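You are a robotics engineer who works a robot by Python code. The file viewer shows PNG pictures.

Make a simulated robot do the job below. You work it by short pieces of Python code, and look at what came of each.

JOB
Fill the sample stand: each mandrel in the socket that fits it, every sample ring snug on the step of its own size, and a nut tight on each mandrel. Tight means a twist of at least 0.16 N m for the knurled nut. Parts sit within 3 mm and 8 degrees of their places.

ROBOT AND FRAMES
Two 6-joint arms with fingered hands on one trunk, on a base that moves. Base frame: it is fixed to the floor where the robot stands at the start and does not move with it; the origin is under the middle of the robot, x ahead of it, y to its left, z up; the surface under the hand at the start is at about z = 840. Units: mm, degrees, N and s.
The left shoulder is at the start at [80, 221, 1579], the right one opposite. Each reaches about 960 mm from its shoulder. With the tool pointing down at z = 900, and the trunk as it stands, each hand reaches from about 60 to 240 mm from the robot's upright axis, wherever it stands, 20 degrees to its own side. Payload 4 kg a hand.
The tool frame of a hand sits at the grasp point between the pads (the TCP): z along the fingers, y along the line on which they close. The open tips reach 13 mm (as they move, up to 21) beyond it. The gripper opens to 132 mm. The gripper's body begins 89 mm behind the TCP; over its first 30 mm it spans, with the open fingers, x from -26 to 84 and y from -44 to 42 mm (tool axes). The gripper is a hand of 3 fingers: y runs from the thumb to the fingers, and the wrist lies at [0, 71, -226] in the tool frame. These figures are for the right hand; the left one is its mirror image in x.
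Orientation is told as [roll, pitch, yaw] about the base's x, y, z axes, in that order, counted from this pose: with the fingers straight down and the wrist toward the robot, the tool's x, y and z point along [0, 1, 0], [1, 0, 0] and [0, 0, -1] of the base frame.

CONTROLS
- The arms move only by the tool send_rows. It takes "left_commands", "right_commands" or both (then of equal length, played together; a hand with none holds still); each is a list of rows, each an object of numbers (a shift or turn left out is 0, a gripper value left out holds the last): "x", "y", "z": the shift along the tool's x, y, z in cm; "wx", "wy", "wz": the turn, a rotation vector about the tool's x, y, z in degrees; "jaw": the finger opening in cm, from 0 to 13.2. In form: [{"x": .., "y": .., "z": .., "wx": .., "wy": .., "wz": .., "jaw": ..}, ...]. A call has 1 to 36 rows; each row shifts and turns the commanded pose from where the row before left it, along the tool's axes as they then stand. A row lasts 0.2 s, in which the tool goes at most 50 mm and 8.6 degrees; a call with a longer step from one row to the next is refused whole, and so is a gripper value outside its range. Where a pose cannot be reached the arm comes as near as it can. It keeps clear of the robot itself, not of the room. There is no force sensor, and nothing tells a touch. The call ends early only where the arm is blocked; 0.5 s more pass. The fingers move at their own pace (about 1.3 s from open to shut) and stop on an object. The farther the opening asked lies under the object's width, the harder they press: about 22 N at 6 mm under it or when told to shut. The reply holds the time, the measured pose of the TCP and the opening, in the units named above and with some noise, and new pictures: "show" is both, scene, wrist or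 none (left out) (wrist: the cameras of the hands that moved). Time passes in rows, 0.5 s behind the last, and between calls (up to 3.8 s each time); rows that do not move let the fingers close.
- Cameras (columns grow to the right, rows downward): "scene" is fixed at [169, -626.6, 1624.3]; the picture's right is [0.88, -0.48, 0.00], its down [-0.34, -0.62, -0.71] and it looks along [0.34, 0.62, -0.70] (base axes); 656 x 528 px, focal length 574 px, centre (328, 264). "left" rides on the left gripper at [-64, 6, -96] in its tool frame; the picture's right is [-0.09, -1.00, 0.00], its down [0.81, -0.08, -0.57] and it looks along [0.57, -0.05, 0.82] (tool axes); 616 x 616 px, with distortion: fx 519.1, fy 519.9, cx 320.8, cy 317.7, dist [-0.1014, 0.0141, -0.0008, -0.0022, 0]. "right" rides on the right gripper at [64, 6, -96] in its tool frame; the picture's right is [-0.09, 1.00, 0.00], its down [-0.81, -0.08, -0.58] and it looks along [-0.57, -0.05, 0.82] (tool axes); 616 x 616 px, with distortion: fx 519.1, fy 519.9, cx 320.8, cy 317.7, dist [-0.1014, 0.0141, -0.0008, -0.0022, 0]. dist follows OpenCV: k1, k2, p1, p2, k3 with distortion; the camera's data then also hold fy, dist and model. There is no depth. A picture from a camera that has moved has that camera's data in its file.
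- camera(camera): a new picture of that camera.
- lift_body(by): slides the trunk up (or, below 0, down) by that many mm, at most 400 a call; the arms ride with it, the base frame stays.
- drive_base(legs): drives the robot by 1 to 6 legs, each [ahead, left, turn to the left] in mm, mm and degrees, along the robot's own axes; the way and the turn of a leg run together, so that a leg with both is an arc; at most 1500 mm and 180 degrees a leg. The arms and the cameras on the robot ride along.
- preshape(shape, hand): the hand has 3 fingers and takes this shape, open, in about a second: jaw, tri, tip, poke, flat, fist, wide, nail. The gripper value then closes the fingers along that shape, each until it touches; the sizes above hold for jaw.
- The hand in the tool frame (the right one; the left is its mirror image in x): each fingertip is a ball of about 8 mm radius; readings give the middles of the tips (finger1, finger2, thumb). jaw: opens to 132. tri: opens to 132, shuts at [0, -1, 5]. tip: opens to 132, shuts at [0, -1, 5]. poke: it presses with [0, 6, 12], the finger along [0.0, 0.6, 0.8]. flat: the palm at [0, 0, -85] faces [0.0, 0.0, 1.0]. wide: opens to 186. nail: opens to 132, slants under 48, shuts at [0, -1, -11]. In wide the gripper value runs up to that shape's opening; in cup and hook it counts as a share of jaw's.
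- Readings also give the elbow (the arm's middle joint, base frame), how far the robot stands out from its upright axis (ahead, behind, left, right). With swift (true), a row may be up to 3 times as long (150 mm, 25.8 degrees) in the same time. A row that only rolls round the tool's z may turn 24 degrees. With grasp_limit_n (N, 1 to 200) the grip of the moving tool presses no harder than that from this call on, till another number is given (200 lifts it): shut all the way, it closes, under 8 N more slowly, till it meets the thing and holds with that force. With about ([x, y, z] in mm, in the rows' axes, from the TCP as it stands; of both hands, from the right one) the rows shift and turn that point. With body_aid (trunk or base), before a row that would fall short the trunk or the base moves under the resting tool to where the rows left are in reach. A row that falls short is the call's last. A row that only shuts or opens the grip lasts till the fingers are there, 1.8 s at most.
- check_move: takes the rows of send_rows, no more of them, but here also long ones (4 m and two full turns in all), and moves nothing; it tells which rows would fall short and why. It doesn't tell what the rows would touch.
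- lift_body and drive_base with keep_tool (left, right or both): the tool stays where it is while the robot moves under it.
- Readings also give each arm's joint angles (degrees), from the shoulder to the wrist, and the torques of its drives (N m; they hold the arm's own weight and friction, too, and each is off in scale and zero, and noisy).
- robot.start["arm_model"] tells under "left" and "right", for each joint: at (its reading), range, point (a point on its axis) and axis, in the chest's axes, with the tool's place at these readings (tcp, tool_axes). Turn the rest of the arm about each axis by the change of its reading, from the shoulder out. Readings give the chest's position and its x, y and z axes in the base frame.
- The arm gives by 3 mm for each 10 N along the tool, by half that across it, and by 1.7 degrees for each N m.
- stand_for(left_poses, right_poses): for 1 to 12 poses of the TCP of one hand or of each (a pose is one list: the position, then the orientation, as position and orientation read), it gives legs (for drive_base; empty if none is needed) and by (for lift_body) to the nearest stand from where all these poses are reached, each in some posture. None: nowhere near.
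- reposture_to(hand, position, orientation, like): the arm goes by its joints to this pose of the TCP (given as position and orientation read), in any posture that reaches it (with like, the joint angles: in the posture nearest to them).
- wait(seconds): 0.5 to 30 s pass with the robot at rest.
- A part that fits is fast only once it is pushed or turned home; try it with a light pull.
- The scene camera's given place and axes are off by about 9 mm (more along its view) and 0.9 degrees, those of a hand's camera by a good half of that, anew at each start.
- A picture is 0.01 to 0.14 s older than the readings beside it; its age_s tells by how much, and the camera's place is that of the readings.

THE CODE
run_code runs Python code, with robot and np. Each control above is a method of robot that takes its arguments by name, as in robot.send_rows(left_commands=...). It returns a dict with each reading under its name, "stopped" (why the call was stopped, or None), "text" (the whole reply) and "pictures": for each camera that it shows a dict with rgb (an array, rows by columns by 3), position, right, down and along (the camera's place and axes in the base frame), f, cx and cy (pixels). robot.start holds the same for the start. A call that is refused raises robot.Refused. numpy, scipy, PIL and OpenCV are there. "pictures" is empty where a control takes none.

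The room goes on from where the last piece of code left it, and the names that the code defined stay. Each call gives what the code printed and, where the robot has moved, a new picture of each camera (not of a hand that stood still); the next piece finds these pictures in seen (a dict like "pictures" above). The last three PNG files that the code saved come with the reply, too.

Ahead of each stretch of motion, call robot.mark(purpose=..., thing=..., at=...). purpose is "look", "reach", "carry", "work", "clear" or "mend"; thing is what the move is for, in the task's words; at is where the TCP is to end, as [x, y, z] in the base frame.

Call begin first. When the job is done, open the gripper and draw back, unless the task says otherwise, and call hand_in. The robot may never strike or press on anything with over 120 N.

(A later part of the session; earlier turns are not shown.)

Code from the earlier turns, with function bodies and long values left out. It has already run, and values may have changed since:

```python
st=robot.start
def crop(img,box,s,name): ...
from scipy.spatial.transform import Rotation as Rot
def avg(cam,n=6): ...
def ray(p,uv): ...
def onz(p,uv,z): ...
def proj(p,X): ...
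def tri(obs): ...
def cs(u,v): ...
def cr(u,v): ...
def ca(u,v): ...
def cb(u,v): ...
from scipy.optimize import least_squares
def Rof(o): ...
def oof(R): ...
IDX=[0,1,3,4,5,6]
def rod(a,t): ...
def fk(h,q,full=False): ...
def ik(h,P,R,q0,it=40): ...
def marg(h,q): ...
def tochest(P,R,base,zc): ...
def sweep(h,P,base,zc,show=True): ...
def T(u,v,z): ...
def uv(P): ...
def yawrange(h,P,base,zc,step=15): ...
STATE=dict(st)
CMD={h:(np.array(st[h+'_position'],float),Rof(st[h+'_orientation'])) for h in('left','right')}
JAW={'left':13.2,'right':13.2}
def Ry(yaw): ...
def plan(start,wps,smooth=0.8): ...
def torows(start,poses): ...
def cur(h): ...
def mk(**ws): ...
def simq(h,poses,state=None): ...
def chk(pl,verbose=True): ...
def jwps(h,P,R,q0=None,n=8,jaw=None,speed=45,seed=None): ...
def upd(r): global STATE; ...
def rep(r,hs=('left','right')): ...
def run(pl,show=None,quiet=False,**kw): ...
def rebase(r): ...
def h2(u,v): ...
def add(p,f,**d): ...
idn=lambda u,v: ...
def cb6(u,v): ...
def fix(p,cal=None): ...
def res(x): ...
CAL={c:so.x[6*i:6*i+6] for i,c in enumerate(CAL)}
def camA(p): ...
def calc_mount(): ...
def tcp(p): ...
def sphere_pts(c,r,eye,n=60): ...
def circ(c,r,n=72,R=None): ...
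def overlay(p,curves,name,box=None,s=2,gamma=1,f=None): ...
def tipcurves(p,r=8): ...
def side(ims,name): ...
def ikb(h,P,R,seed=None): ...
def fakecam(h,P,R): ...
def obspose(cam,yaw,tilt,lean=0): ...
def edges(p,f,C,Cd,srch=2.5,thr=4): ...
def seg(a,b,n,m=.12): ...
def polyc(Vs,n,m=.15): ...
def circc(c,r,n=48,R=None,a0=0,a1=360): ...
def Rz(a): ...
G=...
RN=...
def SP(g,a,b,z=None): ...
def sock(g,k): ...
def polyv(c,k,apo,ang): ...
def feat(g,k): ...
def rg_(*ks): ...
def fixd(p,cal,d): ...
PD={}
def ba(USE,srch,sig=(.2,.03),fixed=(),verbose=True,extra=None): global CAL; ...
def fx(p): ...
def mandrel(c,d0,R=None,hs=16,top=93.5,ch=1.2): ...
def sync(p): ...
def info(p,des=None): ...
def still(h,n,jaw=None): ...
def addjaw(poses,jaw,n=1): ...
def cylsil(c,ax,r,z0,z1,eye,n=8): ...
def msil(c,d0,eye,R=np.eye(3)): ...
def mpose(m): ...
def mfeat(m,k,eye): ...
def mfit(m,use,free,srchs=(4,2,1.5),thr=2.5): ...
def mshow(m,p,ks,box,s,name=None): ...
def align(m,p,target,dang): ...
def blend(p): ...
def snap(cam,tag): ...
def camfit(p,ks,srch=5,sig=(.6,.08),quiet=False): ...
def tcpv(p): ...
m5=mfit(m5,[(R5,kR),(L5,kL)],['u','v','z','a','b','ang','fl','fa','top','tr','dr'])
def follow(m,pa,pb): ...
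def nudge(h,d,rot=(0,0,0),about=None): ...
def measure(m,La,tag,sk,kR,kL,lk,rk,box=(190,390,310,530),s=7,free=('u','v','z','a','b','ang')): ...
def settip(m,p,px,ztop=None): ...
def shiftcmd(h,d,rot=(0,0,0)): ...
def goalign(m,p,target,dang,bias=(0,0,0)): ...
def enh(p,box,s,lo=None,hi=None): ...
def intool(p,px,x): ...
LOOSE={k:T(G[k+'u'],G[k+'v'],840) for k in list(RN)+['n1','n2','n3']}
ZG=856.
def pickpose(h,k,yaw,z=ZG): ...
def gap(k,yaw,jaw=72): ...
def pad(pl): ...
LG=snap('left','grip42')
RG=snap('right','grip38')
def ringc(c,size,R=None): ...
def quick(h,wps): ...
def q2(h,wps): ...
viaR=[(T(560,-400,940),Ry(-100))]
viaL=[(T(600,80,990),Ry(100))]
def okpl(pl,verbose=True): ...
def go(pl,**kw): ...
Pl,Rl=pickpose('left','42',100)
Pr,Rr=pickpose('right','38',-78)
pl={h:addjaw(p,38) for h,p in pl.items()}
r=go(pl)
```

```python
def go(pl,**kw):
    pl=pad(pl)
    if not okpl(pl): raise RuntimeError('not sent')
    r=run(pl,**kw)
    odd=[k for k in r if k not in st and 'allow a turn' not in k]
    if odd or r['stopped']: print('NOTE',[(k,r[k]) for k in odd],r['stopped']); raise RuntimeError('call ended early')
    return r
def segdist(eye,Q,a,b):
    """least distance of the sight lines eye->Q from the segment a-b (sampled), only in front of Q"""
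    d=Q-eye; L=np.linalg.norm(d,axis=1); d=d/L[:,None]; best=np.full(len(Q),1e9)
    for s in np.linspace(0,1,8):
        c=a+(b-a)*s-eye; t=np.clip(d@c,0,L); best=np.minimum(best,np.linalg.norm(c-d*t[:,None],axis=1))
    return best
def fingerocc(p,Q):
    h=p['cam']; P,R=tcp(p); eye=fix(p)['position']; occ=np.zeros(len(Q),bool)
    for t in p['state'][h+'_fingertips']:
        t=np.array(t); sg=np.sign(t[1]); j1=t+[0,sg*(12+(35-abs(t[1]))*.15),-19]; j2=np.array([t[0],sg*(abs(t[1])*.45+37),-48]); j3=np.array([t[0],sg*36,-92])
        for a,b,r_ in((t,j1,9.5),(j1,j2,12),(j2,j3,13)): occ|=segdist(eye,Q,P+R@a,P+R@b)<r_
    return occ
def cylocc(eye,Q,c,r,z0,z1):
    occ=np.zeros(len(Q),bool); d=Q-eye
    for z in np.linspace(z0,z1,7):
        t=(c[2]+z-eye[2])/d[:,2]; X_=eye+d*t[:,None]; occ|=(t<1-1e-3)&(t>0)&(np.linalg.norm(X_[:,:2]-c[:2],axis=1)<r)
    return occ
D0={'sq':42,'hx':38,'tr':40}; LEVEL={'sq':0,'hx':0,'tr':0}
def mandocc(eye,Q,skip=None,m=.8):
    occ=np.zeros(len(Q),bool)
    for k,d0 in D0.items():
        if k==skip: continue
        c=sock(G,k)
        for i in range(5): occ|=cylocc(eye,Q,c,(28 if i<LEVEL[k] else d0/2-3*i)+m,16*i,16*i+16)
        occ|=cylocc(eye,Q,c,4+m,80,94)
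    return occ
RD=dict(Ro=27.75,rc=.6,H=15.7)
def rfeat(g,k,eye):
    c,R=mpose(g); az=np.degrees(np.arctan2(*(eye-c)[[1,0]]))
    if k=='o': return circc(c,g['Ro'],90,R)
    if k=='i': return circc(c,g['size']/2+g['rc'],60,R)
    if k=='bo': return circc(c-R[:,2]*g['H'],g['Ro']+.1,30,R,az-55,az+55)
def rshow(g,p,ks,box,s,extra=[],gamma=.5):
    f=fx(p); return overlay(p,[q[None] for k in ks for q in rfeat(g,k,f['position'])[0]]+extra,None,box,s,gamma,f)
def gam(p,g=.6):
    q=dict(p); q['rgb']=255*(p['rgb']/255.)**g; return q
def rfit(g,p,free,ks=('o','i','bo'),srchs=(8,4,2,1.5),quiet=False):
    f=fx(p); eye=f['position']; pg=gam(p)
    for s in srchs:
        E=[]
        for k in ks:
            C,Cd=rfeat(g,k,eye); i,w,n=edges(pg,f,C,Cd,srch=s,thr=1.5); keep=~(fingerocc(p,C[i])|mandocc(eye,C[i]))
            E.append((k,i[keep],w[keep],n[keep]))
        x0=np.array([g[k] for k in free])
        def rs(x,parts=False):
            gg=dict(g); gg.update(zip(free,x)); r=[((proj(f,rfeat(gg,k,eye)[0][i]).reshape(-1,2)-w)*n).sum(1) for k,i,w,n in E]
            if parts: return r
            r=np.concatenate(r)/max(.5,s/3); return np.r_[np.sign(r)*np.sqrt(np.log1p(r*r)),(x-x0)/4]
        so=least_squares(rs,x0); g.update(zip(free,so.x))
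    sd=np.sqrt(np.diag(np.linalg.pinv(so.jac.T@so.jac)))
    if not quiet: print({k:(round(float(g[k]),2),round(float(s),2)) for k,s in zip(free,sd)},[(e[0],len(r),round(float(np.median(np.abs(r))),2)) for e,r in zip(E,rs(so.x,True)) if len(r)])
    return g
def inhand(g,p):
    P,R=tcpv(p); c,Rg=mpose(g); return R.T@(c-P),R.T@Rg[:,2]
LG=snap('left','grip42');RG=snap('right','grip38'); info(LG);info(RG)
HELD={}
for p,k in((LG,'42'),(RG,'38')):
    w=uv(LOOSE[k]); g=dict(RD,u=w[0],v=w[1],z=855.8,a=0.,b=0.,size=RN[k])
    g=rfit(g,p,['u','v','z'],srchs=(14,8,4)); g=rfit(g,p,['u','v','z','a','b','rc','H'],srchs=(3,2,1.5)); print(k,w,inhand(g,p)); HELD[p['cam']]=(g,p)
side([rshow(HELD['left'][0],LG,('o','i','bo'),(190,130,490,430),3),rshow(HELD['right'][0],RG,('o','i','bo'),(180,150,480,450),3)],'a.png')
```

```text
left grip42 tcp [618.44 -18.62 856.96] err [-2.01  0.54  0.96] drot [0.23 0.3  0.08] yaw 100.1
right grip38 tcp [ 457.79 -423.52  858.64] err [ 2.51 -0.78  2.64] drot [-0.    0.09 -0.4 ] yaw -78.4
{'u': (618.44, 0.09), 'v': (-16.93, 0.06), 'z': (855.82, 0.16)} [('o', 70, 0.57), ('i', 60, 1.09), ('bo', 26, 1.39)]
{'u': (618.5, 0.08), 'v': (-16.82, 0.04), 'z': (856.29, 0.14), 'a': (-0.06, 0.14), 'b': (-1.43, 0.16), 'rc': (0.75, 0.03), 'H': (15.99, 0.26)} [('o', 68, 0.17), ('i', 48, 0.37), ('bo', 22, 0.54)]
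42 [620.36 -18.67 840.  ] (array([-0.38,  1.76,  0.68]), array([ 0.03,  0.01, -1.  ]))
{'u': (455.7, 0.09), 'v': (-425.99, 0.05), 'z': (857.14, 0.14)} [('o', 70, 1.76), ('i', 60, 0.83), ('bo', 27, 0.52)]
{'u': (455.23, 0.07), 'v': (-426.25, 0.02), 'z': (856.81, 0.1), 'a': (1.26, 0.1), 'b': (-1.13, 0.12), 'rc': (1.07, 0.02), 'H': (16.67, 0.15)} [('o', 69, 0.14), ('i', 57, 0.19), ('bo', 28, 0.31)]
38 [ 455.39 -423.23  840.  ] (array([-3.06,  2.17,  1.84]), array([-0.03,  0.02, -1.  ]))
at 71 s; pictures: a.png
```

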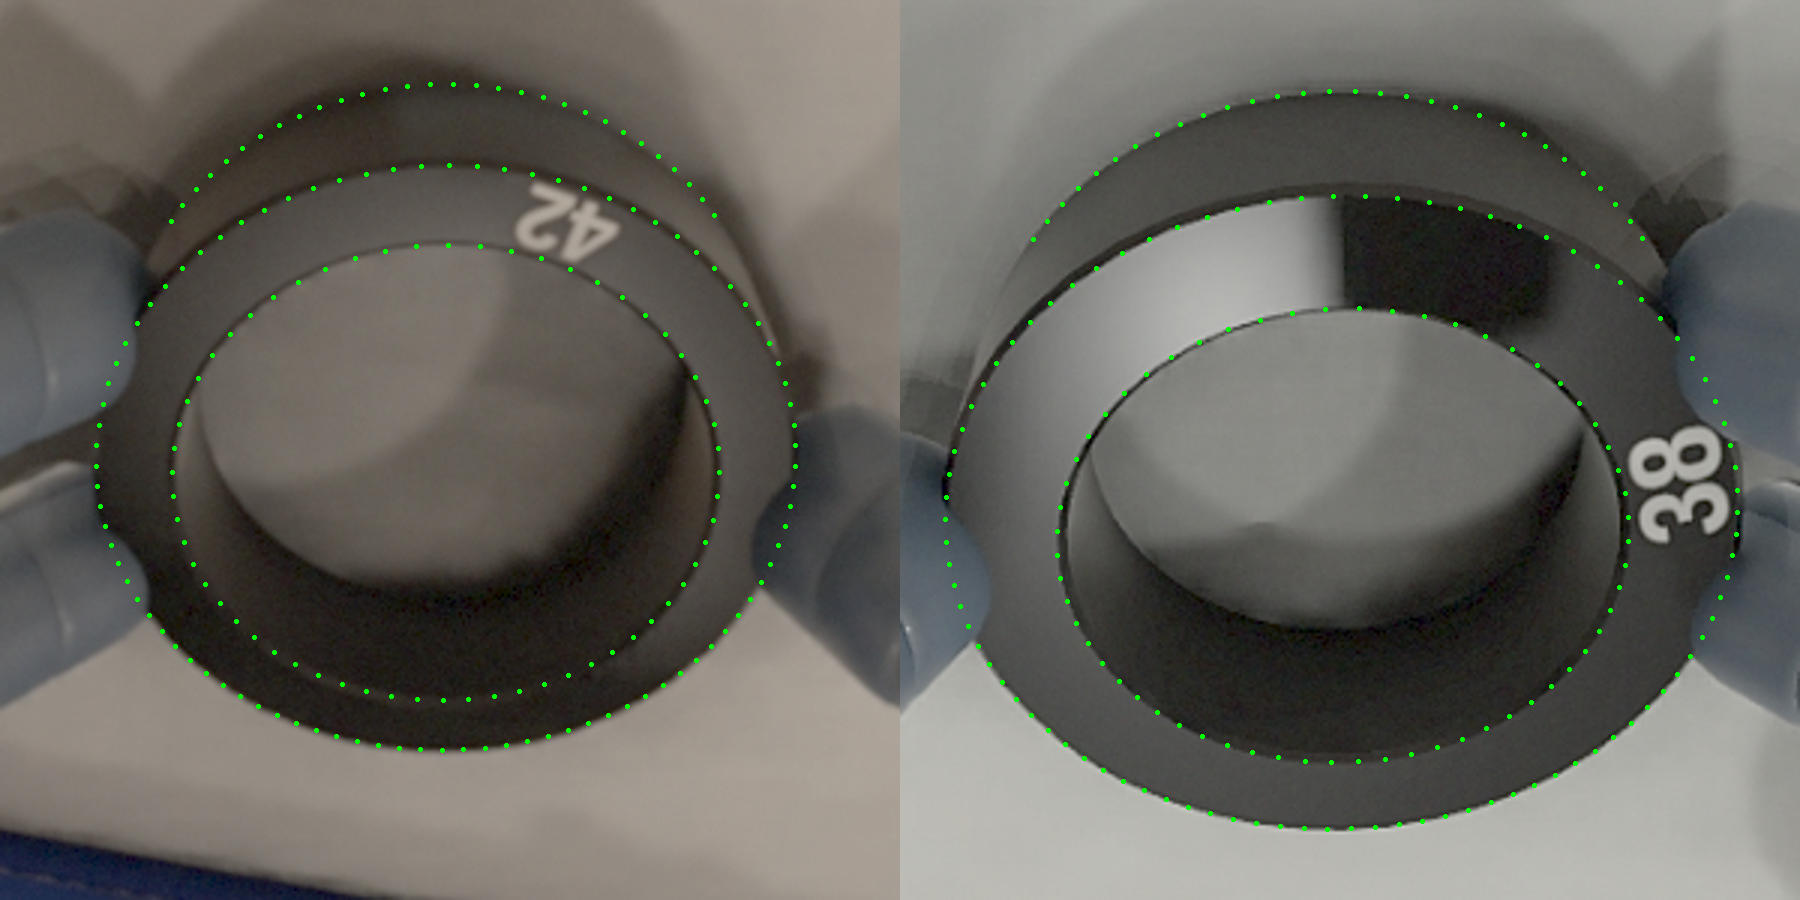

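```python
def rfeat(g,k,eye):
    c,R=mpose(g); az=np.degrees(np.arctan2(*(eye-c)[[1,0]]))
    if k=='o': return circc(c,g['Ro'],90,R)
    if k=='i': return circc(c,g['size']/2+g['rc'],60,R)
    if k=='bo': return circc(c-R[:,2]*g['H'],28.,30,R,az-55,az+55)
RD=dict(Ro=27.55,rc=.8,H=15.6)
for h,(g,p) in HELD.items():
    g.update(RD,a=0.,b=0.); g=rfit(g,p,['u','v','z','rc','H'],srchs=(3,2,1.5)); print(inhand(g,p))
    g2=rfit(dict(g),p,['u','v','z','a','b'],srchs=(2,1.5))
shiftcmd('left',(-1.2,.6,.6),(.2,.27,.08)); shiftcmd('right',(2.3,-.7,2.2),(0,.09,-.35))
def stop_z(k): return 864.2+16*(k+1)+3+16 if k<4 else 864.2+79+3+16
def carry_wps(h,sk,yaw,via=(),lift=55):
    g,p=HELD[h]; o,_=inhand(g,p); P0,R0_=CMD[h]; R=Ry(yaw); k=LEVEL[sk]; c=sock(G,sk)*[1,1,0]
    at=lambda z:c+[0,0,z]-R@o
    prev=via[-1][0] if via else P0; d=(prev-at(1000))*[1,1,0]; d/=np.linalg.norm(d)
    w=[(P0+[0,0,14],None,None,14),(P0+[0,0,lift],None,None,32)]+list(via)
    w+=[(at(998)+d*42,R,None,45),(at(996),R,None,30),(at(976),R,None,16),(at(stop_z(k)),R,None,20)]
    return w
def clearance(h,poses,held=True):
    """least gap of ring and fingertips to the mandrels' tops along a path, above the stop"""
    worst=1e9
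    for i,(P,R,j) in enumerate(poses):
        for k in D0:
            c=sock(G,k); d=np.linalg.norm((P-c)[:2])
            if P[2]-18<958 and d>3.0: worst=min(worst,d-(28 if P[2]-18<864+16*LEVEL[k] else 12)-48)
    return round(worst,1)
w=carry_wps('left','sq',110,lift=85)
pl=mk(left=w); print([np.round(uv(p[0])).astype(int).tolist() for p in pl['left']])
robot.mark(purpose='carry',thing='sample ring 42',at=(w[-1][0]-[0,0,19]).tolist())
r=go(pl)
LA=snap('left','stop42'); info(LA)
```

```text
{'u': (618.08, 0.07), 'v': (-16.99, 0.04), 'z': (855.66, 0.11), 'rc': (0.87, 0.03), 'H': (17.33, 0.21)} [('o', 61, 0.61), ('i', 48, 0.4), ('bo', 22, 0.41)]
(array([0.06, 1.66, 1.32]), array([ 0.,  0., -1.]))
{'u': (618.13, 0.04), 'v': (-16.93, 0.03), 'z': (855.82, 0.1), 'a': (-0.3, 0.15), 'b': (-0.51, 0.13)} [('o', 62, 0.38), ('i', 53, 0.44), ('bo', 21, 0.5)]
{'u': (454.76, 0.05), 'v': (-426.05, 0.02), 'z': (856.12, 0.08), 'rc': (0.98, 0.03), 'H': (17.21, 0.13)} [('o', 60, 0.39), ('i', 59, 0.29), ('bo', 28, 0.41)]
(array([-3.48,  1.87,  2.52]), array([-0., -0., -1.]))
{'u': (454.87, 0.04), 'v': (-426.08, 0.02), 'z': (856.28, 0.07), 'a': (0.64, 0.12), 'b': (-0.13, 0.1)} [('o', 63, 0.34), ('i', 58, 0.15), ('bo', 27, 0.45)]
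[[619, -19, 858], [619, -19, 869], [619, -19, 893], [618, -18, 922], [606, -14, 951], [578, -4, 977], [548, 7, 995], [523, 16, 997], [513, 20, 987], [512, 20, 971], [512, 20, 953], [512, 20, 934], [512, 20, 916], [512, 20, 903], [512, 20, 901]]
t 74.8 stopped None chest [245.0, -55.5, 1579.3]
left uvz [513.05  21.86 902.2 ] err uvz [1.19 2.01 1.68] ori [-0.1, 0.2, 130.3] drot [-0.15 -0.16  0.  ] w 48.7 
   tips [[-12.5, 32.9, 5.4], [12.6, 33.4, 5.1], [-0.3, -30.9, 3.0]] 
   q [0.7, -25.8, 0.0, 105.6, 40.4, -69.9, 97.9] tq [-1.05, 0.64, 0.38, 6.38, 0.18, 0.01, 0.0]
left stop42 tcp [512.34  21.41 901.61] err [0.48 1.55 1.09] drot [-0.11 -0.09  0.09] yaw 110.1
at 75 s; pictures: scene, left
```

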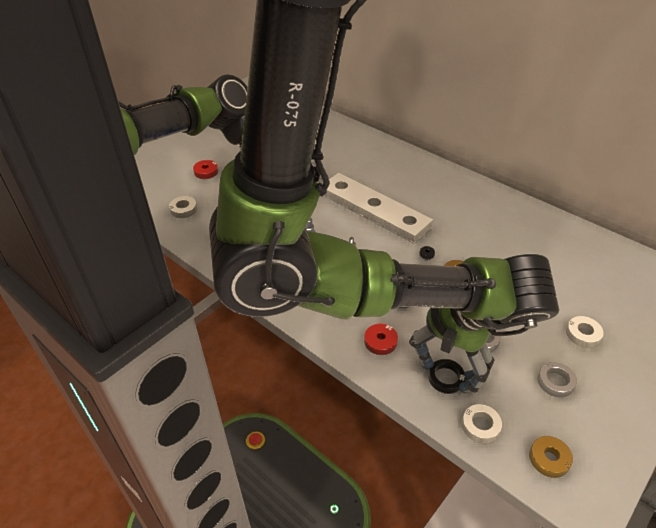

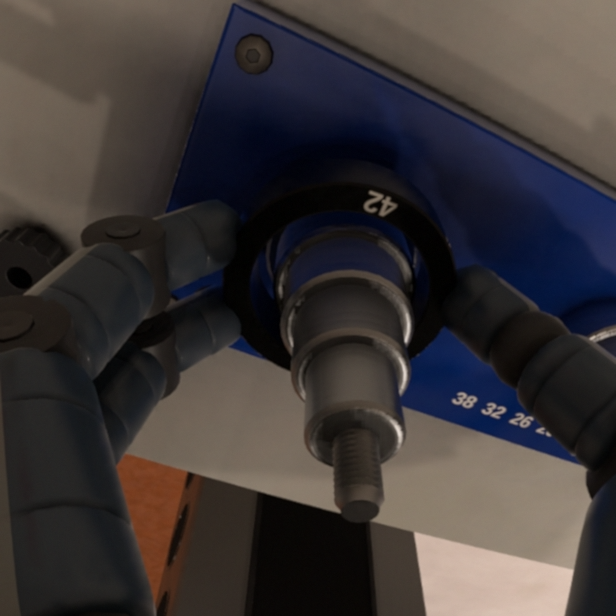

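```python
RD=dict(Ro=27.55,rc=.9,H=17.)
MAND={k:dict(m5,u=uv(sock(G,k))[0],v=uv(sock(G,k))[1],z=864.5,a=0.,b=0.,d0=D0[k]) for k in D0}
def ringocc(eye,Q,g):
    c,R=mpose(g); occ=np.zeros(len(Q),bool); d=Q-eye
    for z in np.linspace(-16,0,6):
        t=(c[2]+z-eye[2])/d[:,2]; rr=np.linalg.norm((eye+d*t[:,None]-c)[:,:2],axis=1); occ|=(t<1)&(t>0)&(rr<g.get('Rocc',29))&(rr>g['size']/2-.5)
    return occ
def locate(p,sk,g=None,above=0,quiet=False,tipk=True):
    """camera pose by the stand's edges and the mandrel; returns the mandrel"""
    m=dict(MAND[sk]); pg=gam(p,.7); mk_=['s%d'%i for i in range(above,6)]+(['tip'] if tipk else [])
    x=np.r_[np.zeros(6)+1e-3,m['u'],m['v'],0.,0.]
    for s in (9,5,2.5,1.5):
        f=fixd(p,CAL,x[:6]); eye=f['position']; m.update(u=x[6],v=x[7],a=x[8],b=x[9]); E=[]
        for k in('eF','eN','eL','eR'):
            C,Cd=feat(G,k); 
            C2=(C[1:]+C[:-1])/2; Cd=np.vstack([Cd,C2+(Cd-C)[1:]]); C=np.vstack([C,C2])
            i,w,n=edges(p,f,C,Cd,srch=min(s,5),thr=3); keep=~(fingerocc(p,C[i])|mandocc(eye,C[i],m=2))
            if g: keep&=~ringocc(eye,C[i],g)
            E.append((k,C[i][keep],None,w[keep],n[keep]))
        for k in mk_:
            C,Cd=mfeat(m,k,eye); i,w,n=edges(pg,f,C,Cd,srch=s,thr=2); keep=~fingerocc(p,C[i])
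            if g: keep&=~ringocc(eye,C[i],g)
            E.append((k,None,i[keep],w[keep],n[keep]))
        E=[e for e in E if len(e[3])>0]
        def rs(x,parts=False):
            f=fixd(p,CAL,x[:6]); mm=dict(m,u=x[6],v=x[7],a=x[8],b=x[9])
            r=[((proj(f,C if C is not None else mfeat(mm,k,eye)[0][i]).reshape(-1,2)-w)*n).sum(1) for k,C,i,w,n in E]
            if parts: return r
            r=np.concatenate(r)/max(.5,s/3)
            return np.r_[np.sign(r)*np.sqrt(np.log1p(r*r))*.7,x[:3]/.7,x[3:6]/.08,(x[6:8]-[MAND[sk]['u'],MAND[sk]['v']])/.3,x[8:]/.1]
        x=least_squares(rs,x).x
    PD[id(p)]=x[:6]; m.update(u=x[6],v=x[7],a=x[8],b=x[9])
    if not quiet: print('cam',x[:6],'mandrel d',x[6:8]-[MAND[sk]['u'],MAND[sk]['v']],x[8:],[(e[0],len(r),round(float(np.median(np.abs(r))),2)) for e,r in zip(E,rs(x,True))])
    return m,mk_
def ringmeasure(h,p,sk,name='a.png',show=True):
    g0,p0=HELD[h]; g0=dict(g0,ang=0,**RD); g=follow(g0,p0,p)
    m,mk_=locate(p,sk,g,above=min(LEVEL[sk]+2,5)); g=follow(g0,p0,p); gp=dict(g)
    g=rfit(g,p,['u','v','z','a','b'],srchs=(6,3,2,1.5))
    c,R=mpose(g); bot=c-16*R[:,2]; cm,Rm=mpose(m); k=LEVEL[sk]; top=cm+Rm[:,2]*(16*(k+1) if k<4 else 79)
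    d=uv(bot-top); seat=bot[2]-(864.2+16*k)
    print('ring moved in hand',np.array([g[q]-gp[q] for q in 'uvzab']),'| ring bottom - step top',d,'tilt %.2f %.2f'%(g['a'],g['b']),'over seat %.1f'%seat,'| tcp-cmd',uv(tcpv(p)[0]-CMD[h][0]))
    HELD[h]=(g,p)
    if show:
        f=fx(p); im=rshow(g,p,('o','i','bo'),(170,120,500,616),2,[(q[None],(255,0,0)) for k in mk_ for q in mfeat(m,k,f['position'])[0]])
        if name: im.save(name)
    return d,seat,g,bot
d,seat,g,bot=ringmeasure('left',LA,'sq')
```

```text
cam [-0.38 -0.58  0.34 -0.02 -0.03  0.01] mandrel d [-0.08 -0.03] [ 0.01 -0.04] [('eF', 30, 0.18), ('eN', 19, 0.07), ('eL', 22, 0.31), ('s2', 13, 0.52), ('s3', 20, 0.5), ('s4', 18, 0.12), ('s5', 19, 0.32), ('tip', 24, 0.21)]
{'u': (511.66, 0.05), 'v': (23.14, 0.04), 'z': (898.92, 0.13), 'a': (-1.71, 0.2), 'b': (-0.45, 0.15)} [('o', 38, 0.28), ('i', 38, 0.51), ('bo', 28, 0.57)]
ring moved in hand [-0.07 -0.31 -0.79 -1.44 -0.05] | ring bottom - step top [0.64 1.3  2.42] tilt -1.71 -0.45 over seat 18.7 | tcp-cmd [0.5  2.06 0.51]
at 75 s; pictures: a.png
```

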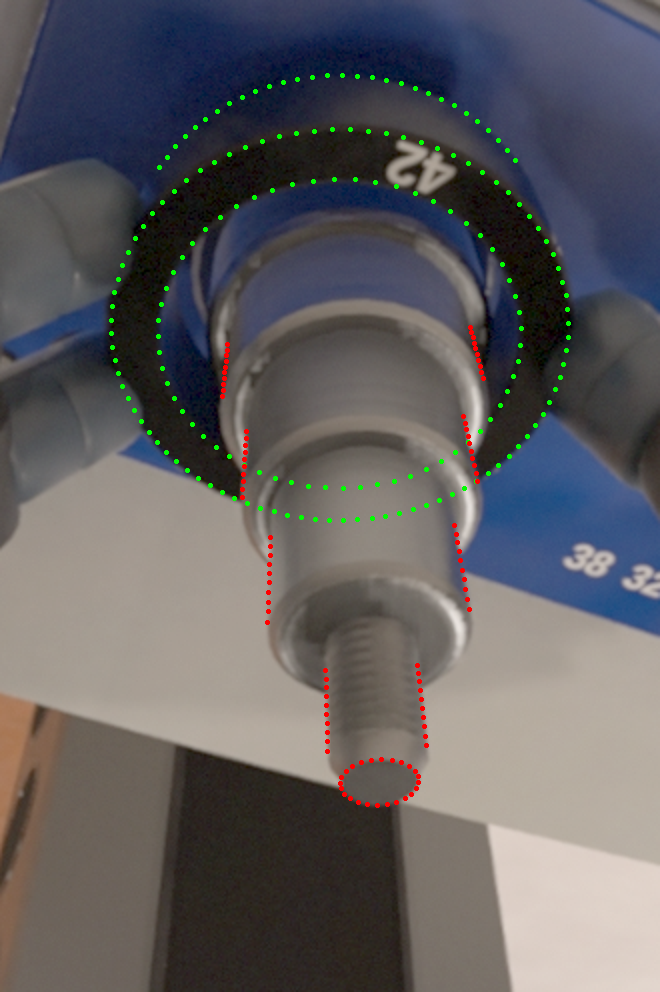

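```python
def enter(h,d,g,bot,depth,k=.8):
    P1,Rn=nudge(h,(-d[0],-d[1],-.6),(-g['a']*k,-g['b']*k,0),bot); j=JAW[h]*10
    zs=[0,1.2,2.8,4.6,7,10.5,14.5,18,21,24]; zs=[z for z in zs if z<depth-.6-.8]+[depth-.6]
    return [(P1-[0,0,z],Rn,j) for z in zs]
r=go({'left':enter('left',d,g,bot,8)})
LB=snap('left','in42'); d,seat,g,bot=ringmeasure('left',LB,'sq')
```

```text
t 76.4 stopped None chest [245.1, -55.5, 1579.3]
left uvz [511.3   19.74 892.  ] err uvz [-0.02  1.6  -0.44] ori [-0.3, -1.3, 130.4] drot [-0.05 -0.19  0.09] w 48.5 
   tips [[-12.5, 32.9, 5.4], [12.2, 32.2, 4.5], [-0.3, -30.9, 3.0]] 
   q [-1.2, -25.6, 0.0, 104.1, 39.2, -67.7, 98.9] tq [-0.81, -0.07, 0.25, 6.03, 0.01, -0.05, 0.03]
cam [-0.27  0.2   0.53 -0.06  0.    0.04] mandrel d [-0.12 -0.03] [ 0.06 -0.01] [('eF', 28, 0.13), ('eN', 25, 0.04), ('eL', 22, 0.26), ('s2', 18, 0.63), ('s3', 17, 0.47), ('s4', 19, 0.14), ('s5', 19, 0.23), ('tip', 23, 0.14)]
{'u': (510.01, 0.04), 'v': (21.1, 0.04), 'z': (889.76, 0.12), 'a': (-0.2, 0.18), 'b': (-0.39, 0.15)} [('o', 39, 0.26), ('i', 30, 0.36), ('bo', 25, 0.29)]
ring moved in hand [ 0.15 -0.2   0.24  0.23 -0.18] | ring bottom - step top [-0.99 -0.3  -6.74] tilt -0.20 -0.39 over seat 9.6 | tcp-cmd [-0.76  1.89 -0.85]
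at 76 s; pictures: scene, left, a.png
```

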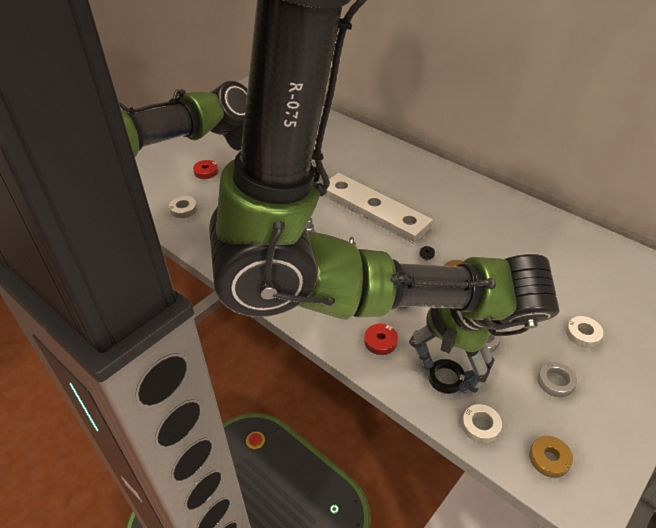

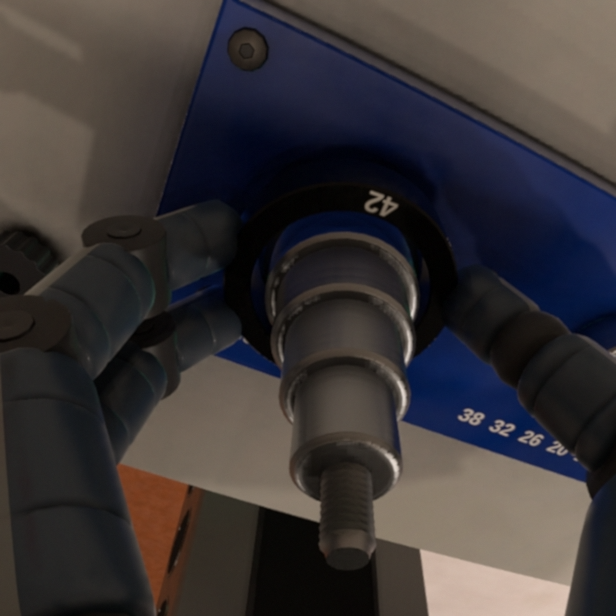

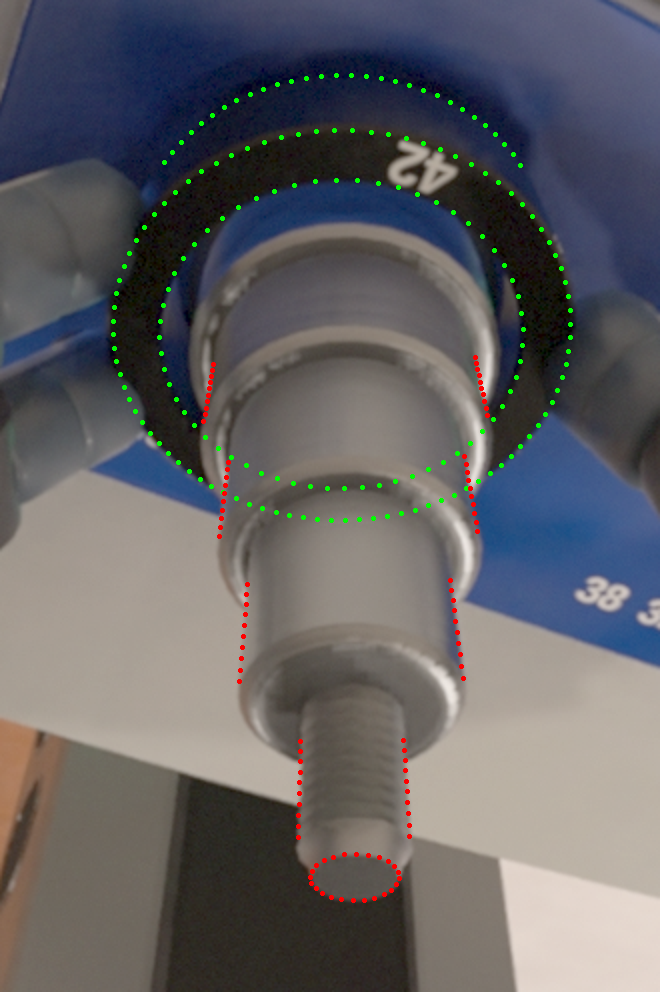

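```python
Pn,Rn=nudge('left',(.3,0,-(seat+2.5)))
robot.mark(purpose='work',thing='sample ring 42',at=Pn.tolist())
r=go(mk(left=[(Pn,Rn,None,5)]))
LC=snap('left','home42'); d,seat,g,bot=ringmeasure('left',LC,'sq')
```

```text
t 77.8 stopped None chest [244.6, -55.6, 1579.3]
left uvz [512.06  20.63 879.9 ] err uvz [ 0.44  2.49 -0.49] ori [-0.3, -1.3, 130.4] drot [-0.05 -0.19  0.09] w 48.5 
   tips [[-12.5, 32.9, 5.4], [12.2, 32.2, 4.5], [-0.3, -30.9, 3.0]] 
   q [-1.4, -24.9, 0.0, 101.6, 39.6, -66.3, 97.8] tq [-1.34, -0.09, 0.46, 5.18, 0.11, 0.02, 0.04]
cam [-0.49  0.25  0.3  -0.01  0.01  0.02] mandrel d [-0.07 -0.05] [0.02 0.02] [('eF', 27, 0.16), ('eN', 22, 0.04), ('eL', 20, 0.25), ('s2', 18, 0.43), ('s3', 18, 0.36), ('s4', 19, 0.09), ('s5', 15, 0.23)]
{'u': (510.74, 0.05), 'v': (21.09, 0.04), 'z': (878.94, 0.16), 'a': (-0.57, 0.18), 'b': (0.36, 0.16)} [('o', 39, 0.25), ('i', 9, 0.12), ('bo', 30, 0.44)]
ring moved in hand [ 0.09  0.23  0.67 -0.39  0.73] | ring bottom - step top [ -0.53  -0.41 -17.56] tilt -0.57 0.36 over seat -1.3 | tcp-cmd [-0.42  1.65 -0.27]
at 78 s; pictures: scene, left, a.png
```

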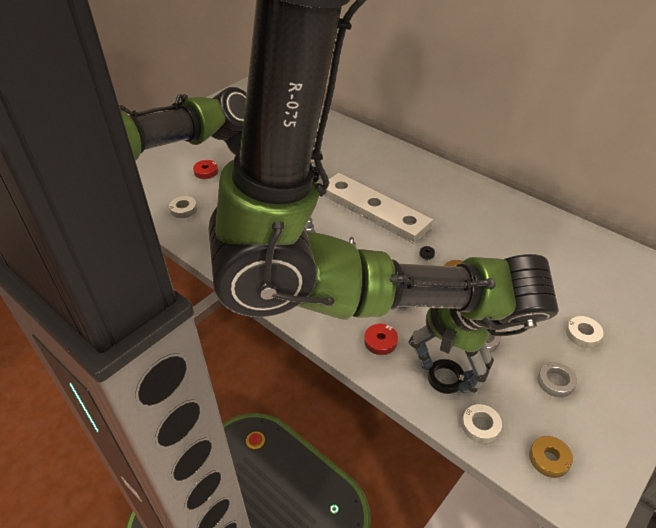

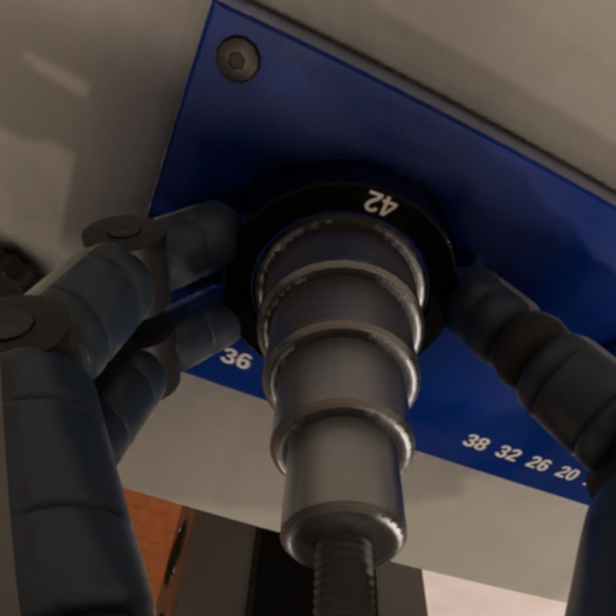

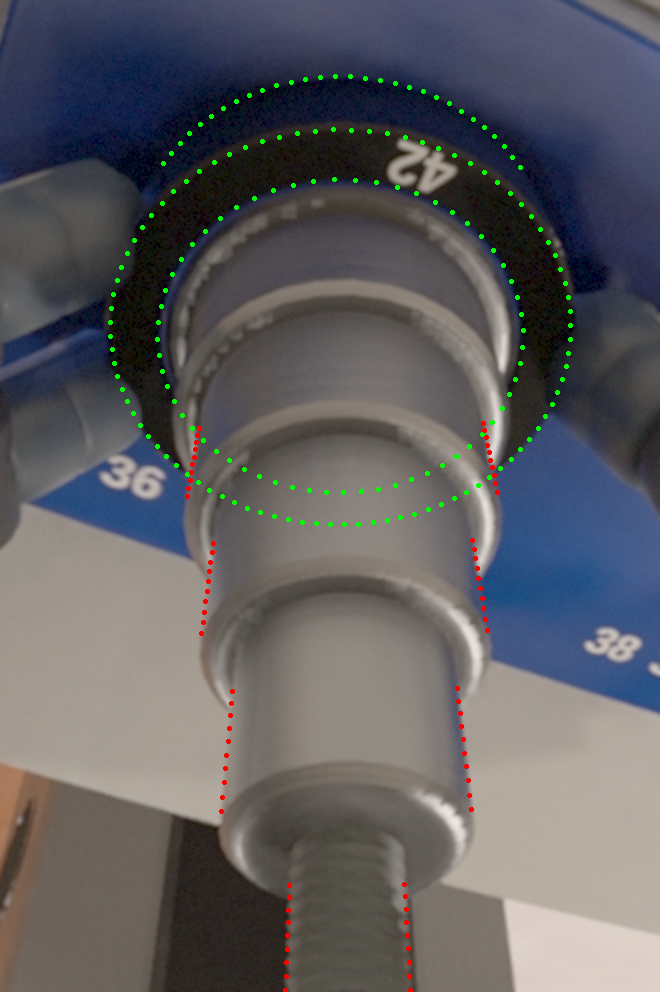

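```python
BIAS={'left':1.0,'right':0.5}
def release(h,thing,up=1.0,jaw=68):
    Pn,Rn=nudge(h,(0,0,up)); robot.mark(purpose='clear',thing=thing,at=[float(Pn[0]),float(Pn[1]),985.])
    return go({h:[(Pn,Rn,JAW[h]*10),(Pn,Rn,jaw)]},quiet=True)
def fetch_wps(h,k,yaw,via=(),z=ZG,jaw=72,hi=975):
    P0,R0_=CMD[h]; P,R=pickpose(h,k,yaw,z); nxt=via[0][0] if via else P
    d=(nxt-P0)*[1,1,0]; d/=np.linalg.norm(d); top=P0*[1,1,0]
    w=[]
    if P0[2]<950: w+=[(top+[0,0,958],None,None,28)]
    w+=[(top+[0,0,max(987,P0[2]+18)]+d*(6 if P0[2]<950 else 0),None,None,28),(top+[0,0,max(990,P0[2]+20)]+d*60,None,jaw,42)]+list(via)
    prev=w[-1][0]; e=(prev-P)*[1,1,0]; e/=np.linalg.norm(e)
    w+=[(P+[0,0,70]+e*22,R,jaw,45),(P+[0,0,36],R,jaw,30),(P,R,jaw,16)]
    return w
def gripfit(h,k,show=True):
    p=snap(h,'grip'+k); P,R=tcp(p); w=uv(P+R@[0,1.8,0]); g=dict(RD,u=w[0],v=w[1],z=855.8,a=0.,b=0.,size=RN[k],name=k)
    g=rfit(g,p,['u','v','z'],srchs=(14,8,4,2),quiet=True); g=rfit(g,p,['u','v','z'],srchs=(1.5,))
    HELD[h]=(g,p); LOOSE.pop(k); print(k,'in hand',inhand(g,p)[0],'tcp-cmd',uv(P-CMD[h][0]),'w',STATE[h+'_gripper_width'])
    if show: rshow(g,p,('o','i','bo'),(180,130,490,450),2).save('b.png')
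    return p
def trim(h,p,k=.6):
    """move the book-kept command toward what the free arm really does"""
    P,R=tcpv(p); Pc,Rc=CMD[h]; CMD[h]=(Pc+k*(P-Pc),Rot.from_rotvec(k*Rot.from_matrix(R@Rc.T).as_rotvec()).as_matrix()@Rc)
def debias(h,p,g):
    c,R=mpose(g); e=fx(p)['position']-c; w=uv(c+BIAS[h]*e/np.linalg.norm(e)); return dict(g,u=w[0],v=w[1],z=w[2])
_rm=ringmeasure
def ringmeasure(h,p,sk,name='a.png',show=True):
    d,seat,g,bot=_rm(h,p,sk,name,show); g2=debias(h,p,g); e=np.array([g2[q]-g[q] for q in 'uvz'])
    print('  => offset',d+e,'over seat %.1f'%(seat+e[2])); return d+e,seat+e[2],g,bot
def show_path(pl):
    for h,p in pl.items(): print(h,[np.round(uv(q[0])).astype(int).tolist() for q in p])
LOOSE.pop('42');LOOSE.pop('38'); LEVEL['sq']=1
release('left','sample ring 42'); shiftcmd('left',(-.2,1.7,-.2),(-.1,-.15,.09))
wr=carry_wps('right','hx',-70,via=[(T(515,-325,985),Ry(-76),None,45),(T(520,-230,998),Ry(-72),None,45)],lift=45)
pl=mk(left=fetch_wps('left','32',110),right=wr); pl['left']=addjaw(pl['left'],38); pl=pad(pl); show_path(pl)
robot.mark(purpose='carry',thing='sample ring 38',at=(wr[-1][0]-[0,0,19]).tolist())
r=go(pl)
LG=gripfit('left','32')
RA=snap('right','stop38'); d,seat,g,bot=ringmeasure('right',RA,'hx')
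```

```text
left [[511, 20, 885], [511, 20, 903], [511, 20, 930], [512, 20, 957], [522, 24, 980], [550, 37, 988], [587, 53, 979], [623, 69, 963], [660, 85, 945], [692, 100, 926], [712, 108, 904], [719, 111, 884], [720, 112, 869], [720, 112, 858], [720, 112, 856], [720, 112, 856], [720, 112, 856], [720, 112, 856], [720, 112, 856], [720, 112, 856]]
right [[458, -423, 860], [458, -423, 871], [460, -420, 896], [472, -399, 923], [490, -368, 949], [507, -337, 973], [516, -299, 988], [519, -256, 994], [519, -212, 998], [518, -168, 999], [517, -127, 1000], [516, -94, 999], [515, -78, 991], [515, -76, 975], [515, -76, 956], [515, -76, 937], [515, -76, 918], [515, -76, 904], [515, -76, 902], [515, -76, 902]]
t 84.5 stopped None chest [246.6, -53.9, 1578.6]
left uvz [720.56 110.69 853.6 ] err uvz [ 0.76 -0.88 -2.4 ] ori [0.1, -0.1, 130.3] drot [0.06 0.13 0.  ] w 48.9 
   tips [[-13.2, 32.4, 4.7], [11.6, 33.1, 5.5], [-0.1, -31.8, 2.5]] 
   q [12.3, 9.9, 0.0, 63.3, 41.8, -72.4, 84.5] tq [-0.7, 12.45, 0.46, 5.83, 0.25, -0.16, -0.03]
right uvz [512.89 -73.4  901.  ] err uvz [-2.12  2.24 -0.72] ori [-0.2, -0.2, -49.4] drot [-0.26  0.12  0.3 ] w 48.1 
   tips [[12.0, 30.3, 5.4], [-12.5, 32.2, 5.4], [-0.5, -31.1, 4.4]] 
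   q [-41.2, -6.9, 0.0, 90.7, 39.0, -71.7, 102.7] tq [0.11, 6.98, -0.67, 5.36, 0.58, 0.12, -0.11]
{'u': (719.09, 0.04), 'v': (110.8, 0.03), 'z': (855.13, 0.07)} [('o', 65, 0.53), ('i', 46, 0.28), ('bo', 29, 0.25)]
32 in hand [ 1.69  0.75 -1.43] tcp-cmd [ 1.14 -0.89 -2.3 ] w 48.9
cam [ 0.21  0.29  0.45 -0.01 -0.05  0.02] mandrel d [-0.02  0.06] [-0.05 -0.01] [('eF', 33, 0.21), ('eN', 14, 0.05), ('s2', 17, 0.09), ('s3', 18, 0.41), ('s4', 19, 0.13), ('s5', 18, 0.28)]
{'u': (509.98, 0.04), 'v': (-75.59, 0.03), 'z': (898.34, 0.09), 'a': (-0.3, 0.14), 'b': (0.76, 0.11)} [('o', 42, 0.24), ('i', 29, 0.53), ('bo', 29, 0.41)]
ring moved in hand [ 0.39  1.05  0.2  -0.12  0.66] | ring bottom - step top [-2.59  2.84  1.85] tilt -0.30 0.76 over seat 18.1 | tcp-cmd [-2.79  1.96 -1.08]
  => offset [-2.3   2.91  2.25] over seat 18.5
at 85 s; pictures: scene, right, left, b.png, a.png
```

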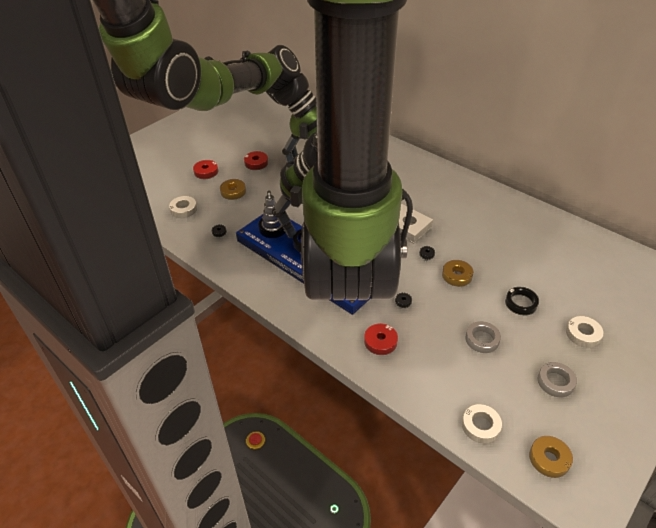

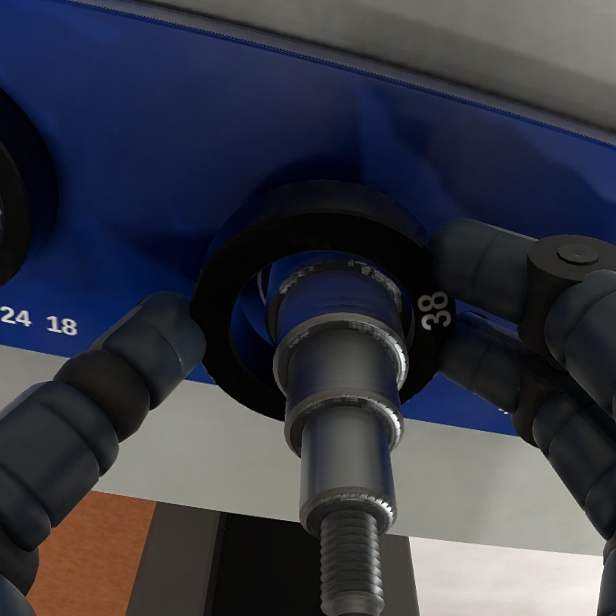

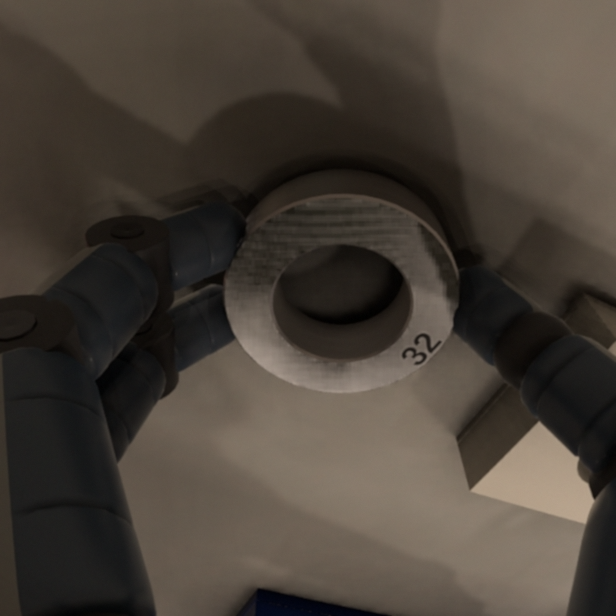

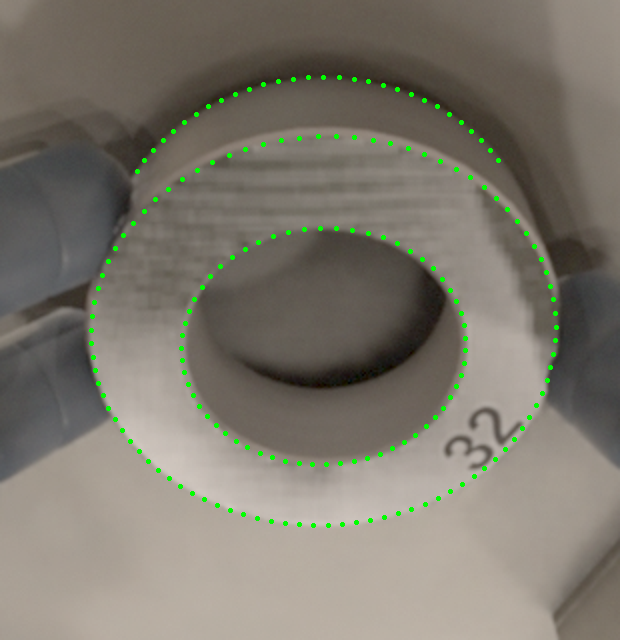

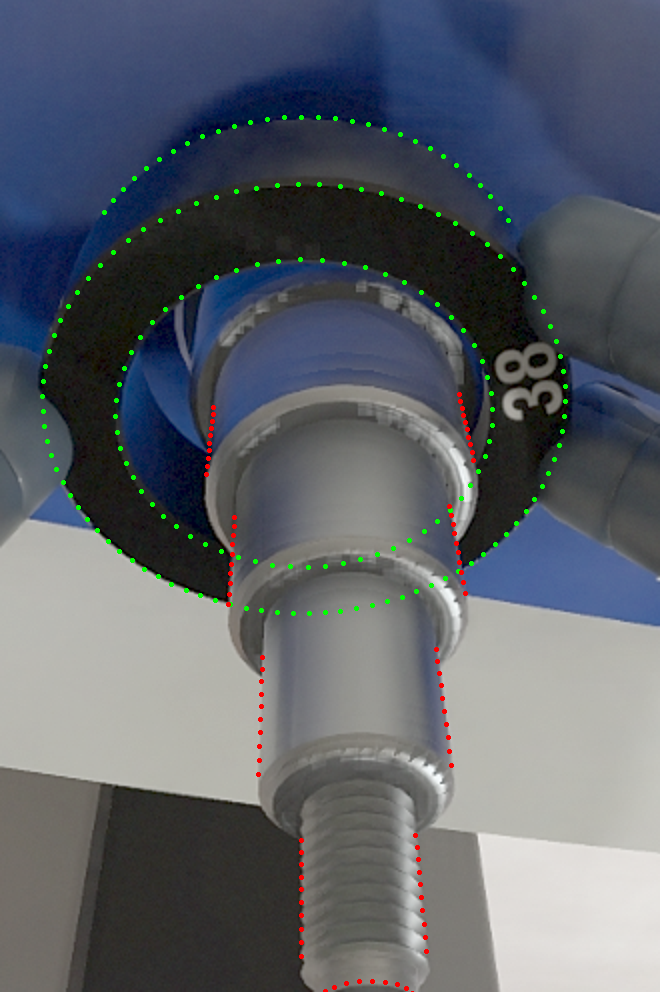

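```python
RAW={h:(CMD[h][0].copy(),CMD[h][1].copy()) for h in CMD}; DATA={h:[] for h in CMD}
_run=run
def run(pl,**kw):
    old={h:CMD[h] for h in pl}; r=_run(pl,**kw)
    for h in pl:
        (Pa,Ra),(Pb,Rb),(P,R)=old[h],CMD[h],RAW[h]; RAW[h]=(P+R@Ra.T@(Pb-Pa),R@Ra.T@Rb)
    return r
def learn(h,p,w=1.): DATA[h].append((RAW[h],tcpv(p),w,p['tag']))
def retune(h,verbose=False):
    D=DATA[h]; c=np.mean([a[0] for a,b,w,t in D],0)
    def rs(x):
        Q=Rot.from_rotvec(x[3:],degrees=True).as_matrix()
        return np.concatenate([w*np.r_[(b[0]-(c+Q@(a[0]-c)+x[:3]))/.8,Rot.from_matrix(b[1]@(Q@a[1]).T).as_rotvec(degrees=True)/.16] for a,b,w,t in D])
    x=least_squares(rs,np.zeros(6)+1e-3).x; Q=Rot.from_rotvec(x[3:],degrees=True).as_matrix()
    CMD[h]=(c+Q@(RAW[h][0]-c)+x[:3],Q@RAW[h][1])
    if verbose:
        for (a,b,w,t),e in zip(D,rs(x).reshape(-1,6)): print(h,t,uv(a[0]).round(),uv(e[:3])*.8/w,uv(e[3:])*.16/w)
# seed with the last two stops of each arm
Pa=T(455.39,-423.23,856)-Ry(-78)@[0,.5,0]+T(2.3,-.7,2.2); Ra=Rot.from_rotvec(T(0,.09,-.35),degrees=True).as_matrix()@Ry(-78)
DATA['right'].append(((Pa,Ra),tcpv(RG),1.,'grip38')); learn('right',RA)
Pa=pl['left'][0][0]*[1,1,0]+[0,0,881.2]; 
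DATA['left'].append(((tcpv(LC)[0]-T(-.42,1.65,-.27)+T(-.2,1.7,-.2),pl['left'][0][1]),tcpv(LC),.8,'home42')); learn('left',LG)
retune('left',True);retune('right',True)
r=go({'right':enter('right',d,g,bot,8)})
RB=snap('right','in38'); d,seat,g,bot=ringmeasure('right',RB,'hx')
```

```text
left home42 [511.  20. 880.] [-0.83  0.46  1.12] [-0.06 -0.12 -0.01]
left grip32 [720. 112. 856.] [ 0.53 -0.29 -0.72] [ 0.09 -0.02  0.09]
right grip38 [ 458. -423.  858.] [ 0.99 -0.87  0.28] [ 0.14 -0.08 -0.23]
right stop38 [515. -76. 902.] [-0.99  0.87 -0.28] [-0.05  0.1  -0.04]
t 86.1 stopped None chest [246.4, -53.9, 1578.6]
right uvz [513.39 -76.67 893.5 ] err uvz [-1.93  0.87  0.53] ori [0.4, -0.3, -49.5] drot [-0.24  0.05  0.02] w 47.7 
   tips [[12.0, 30.3, 5.4], [-12.5, 32.2, 5.4], [0.6, -32.3, 4.1]] 
   q [-40.8, -7.1, 0.0, 89.5, 38.9, -70.5, 101.3] tq [0.32, 7.69, -0.72, 4.58, 0.42, 0.24, -0.24]
cam [ 0.49 -0.96  0.52  0.04 -0.03  0.06] mandrel d [-0.04  0.07] [-0.02 -0.01] [('eF', 37, 0.27), ('eN', 19, 0.09), ('s2', 19, 0.22), ('s3', 19, 0.19), ('s4', 20, 0.07), ('s5', 5, 0.37)]
{'u': (511.71, 0.05), 'v': (-78.06, 0.03), 'z': (890.44, 0.09), 'a': (-2.99, 0.16), 'b': (1.62, 0.14)} [('o', 41, 0.27), ('i', 23, 0.9), ('bo', 29, 0.62)]
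ring moved in hand [-0.08  0.72 -0.2  -2.64  1.52] | ring bottom - step top [-1.08 -0.38 -6.03] tilt -2.99 1.62 over seat 10.3 | tcp-cmd [-1.31  0.67  0.  ]
  => offset [-0.79 -0.31 -5.63] over seat 10.7
at 86 s; pictures: scene, right, a.png
```

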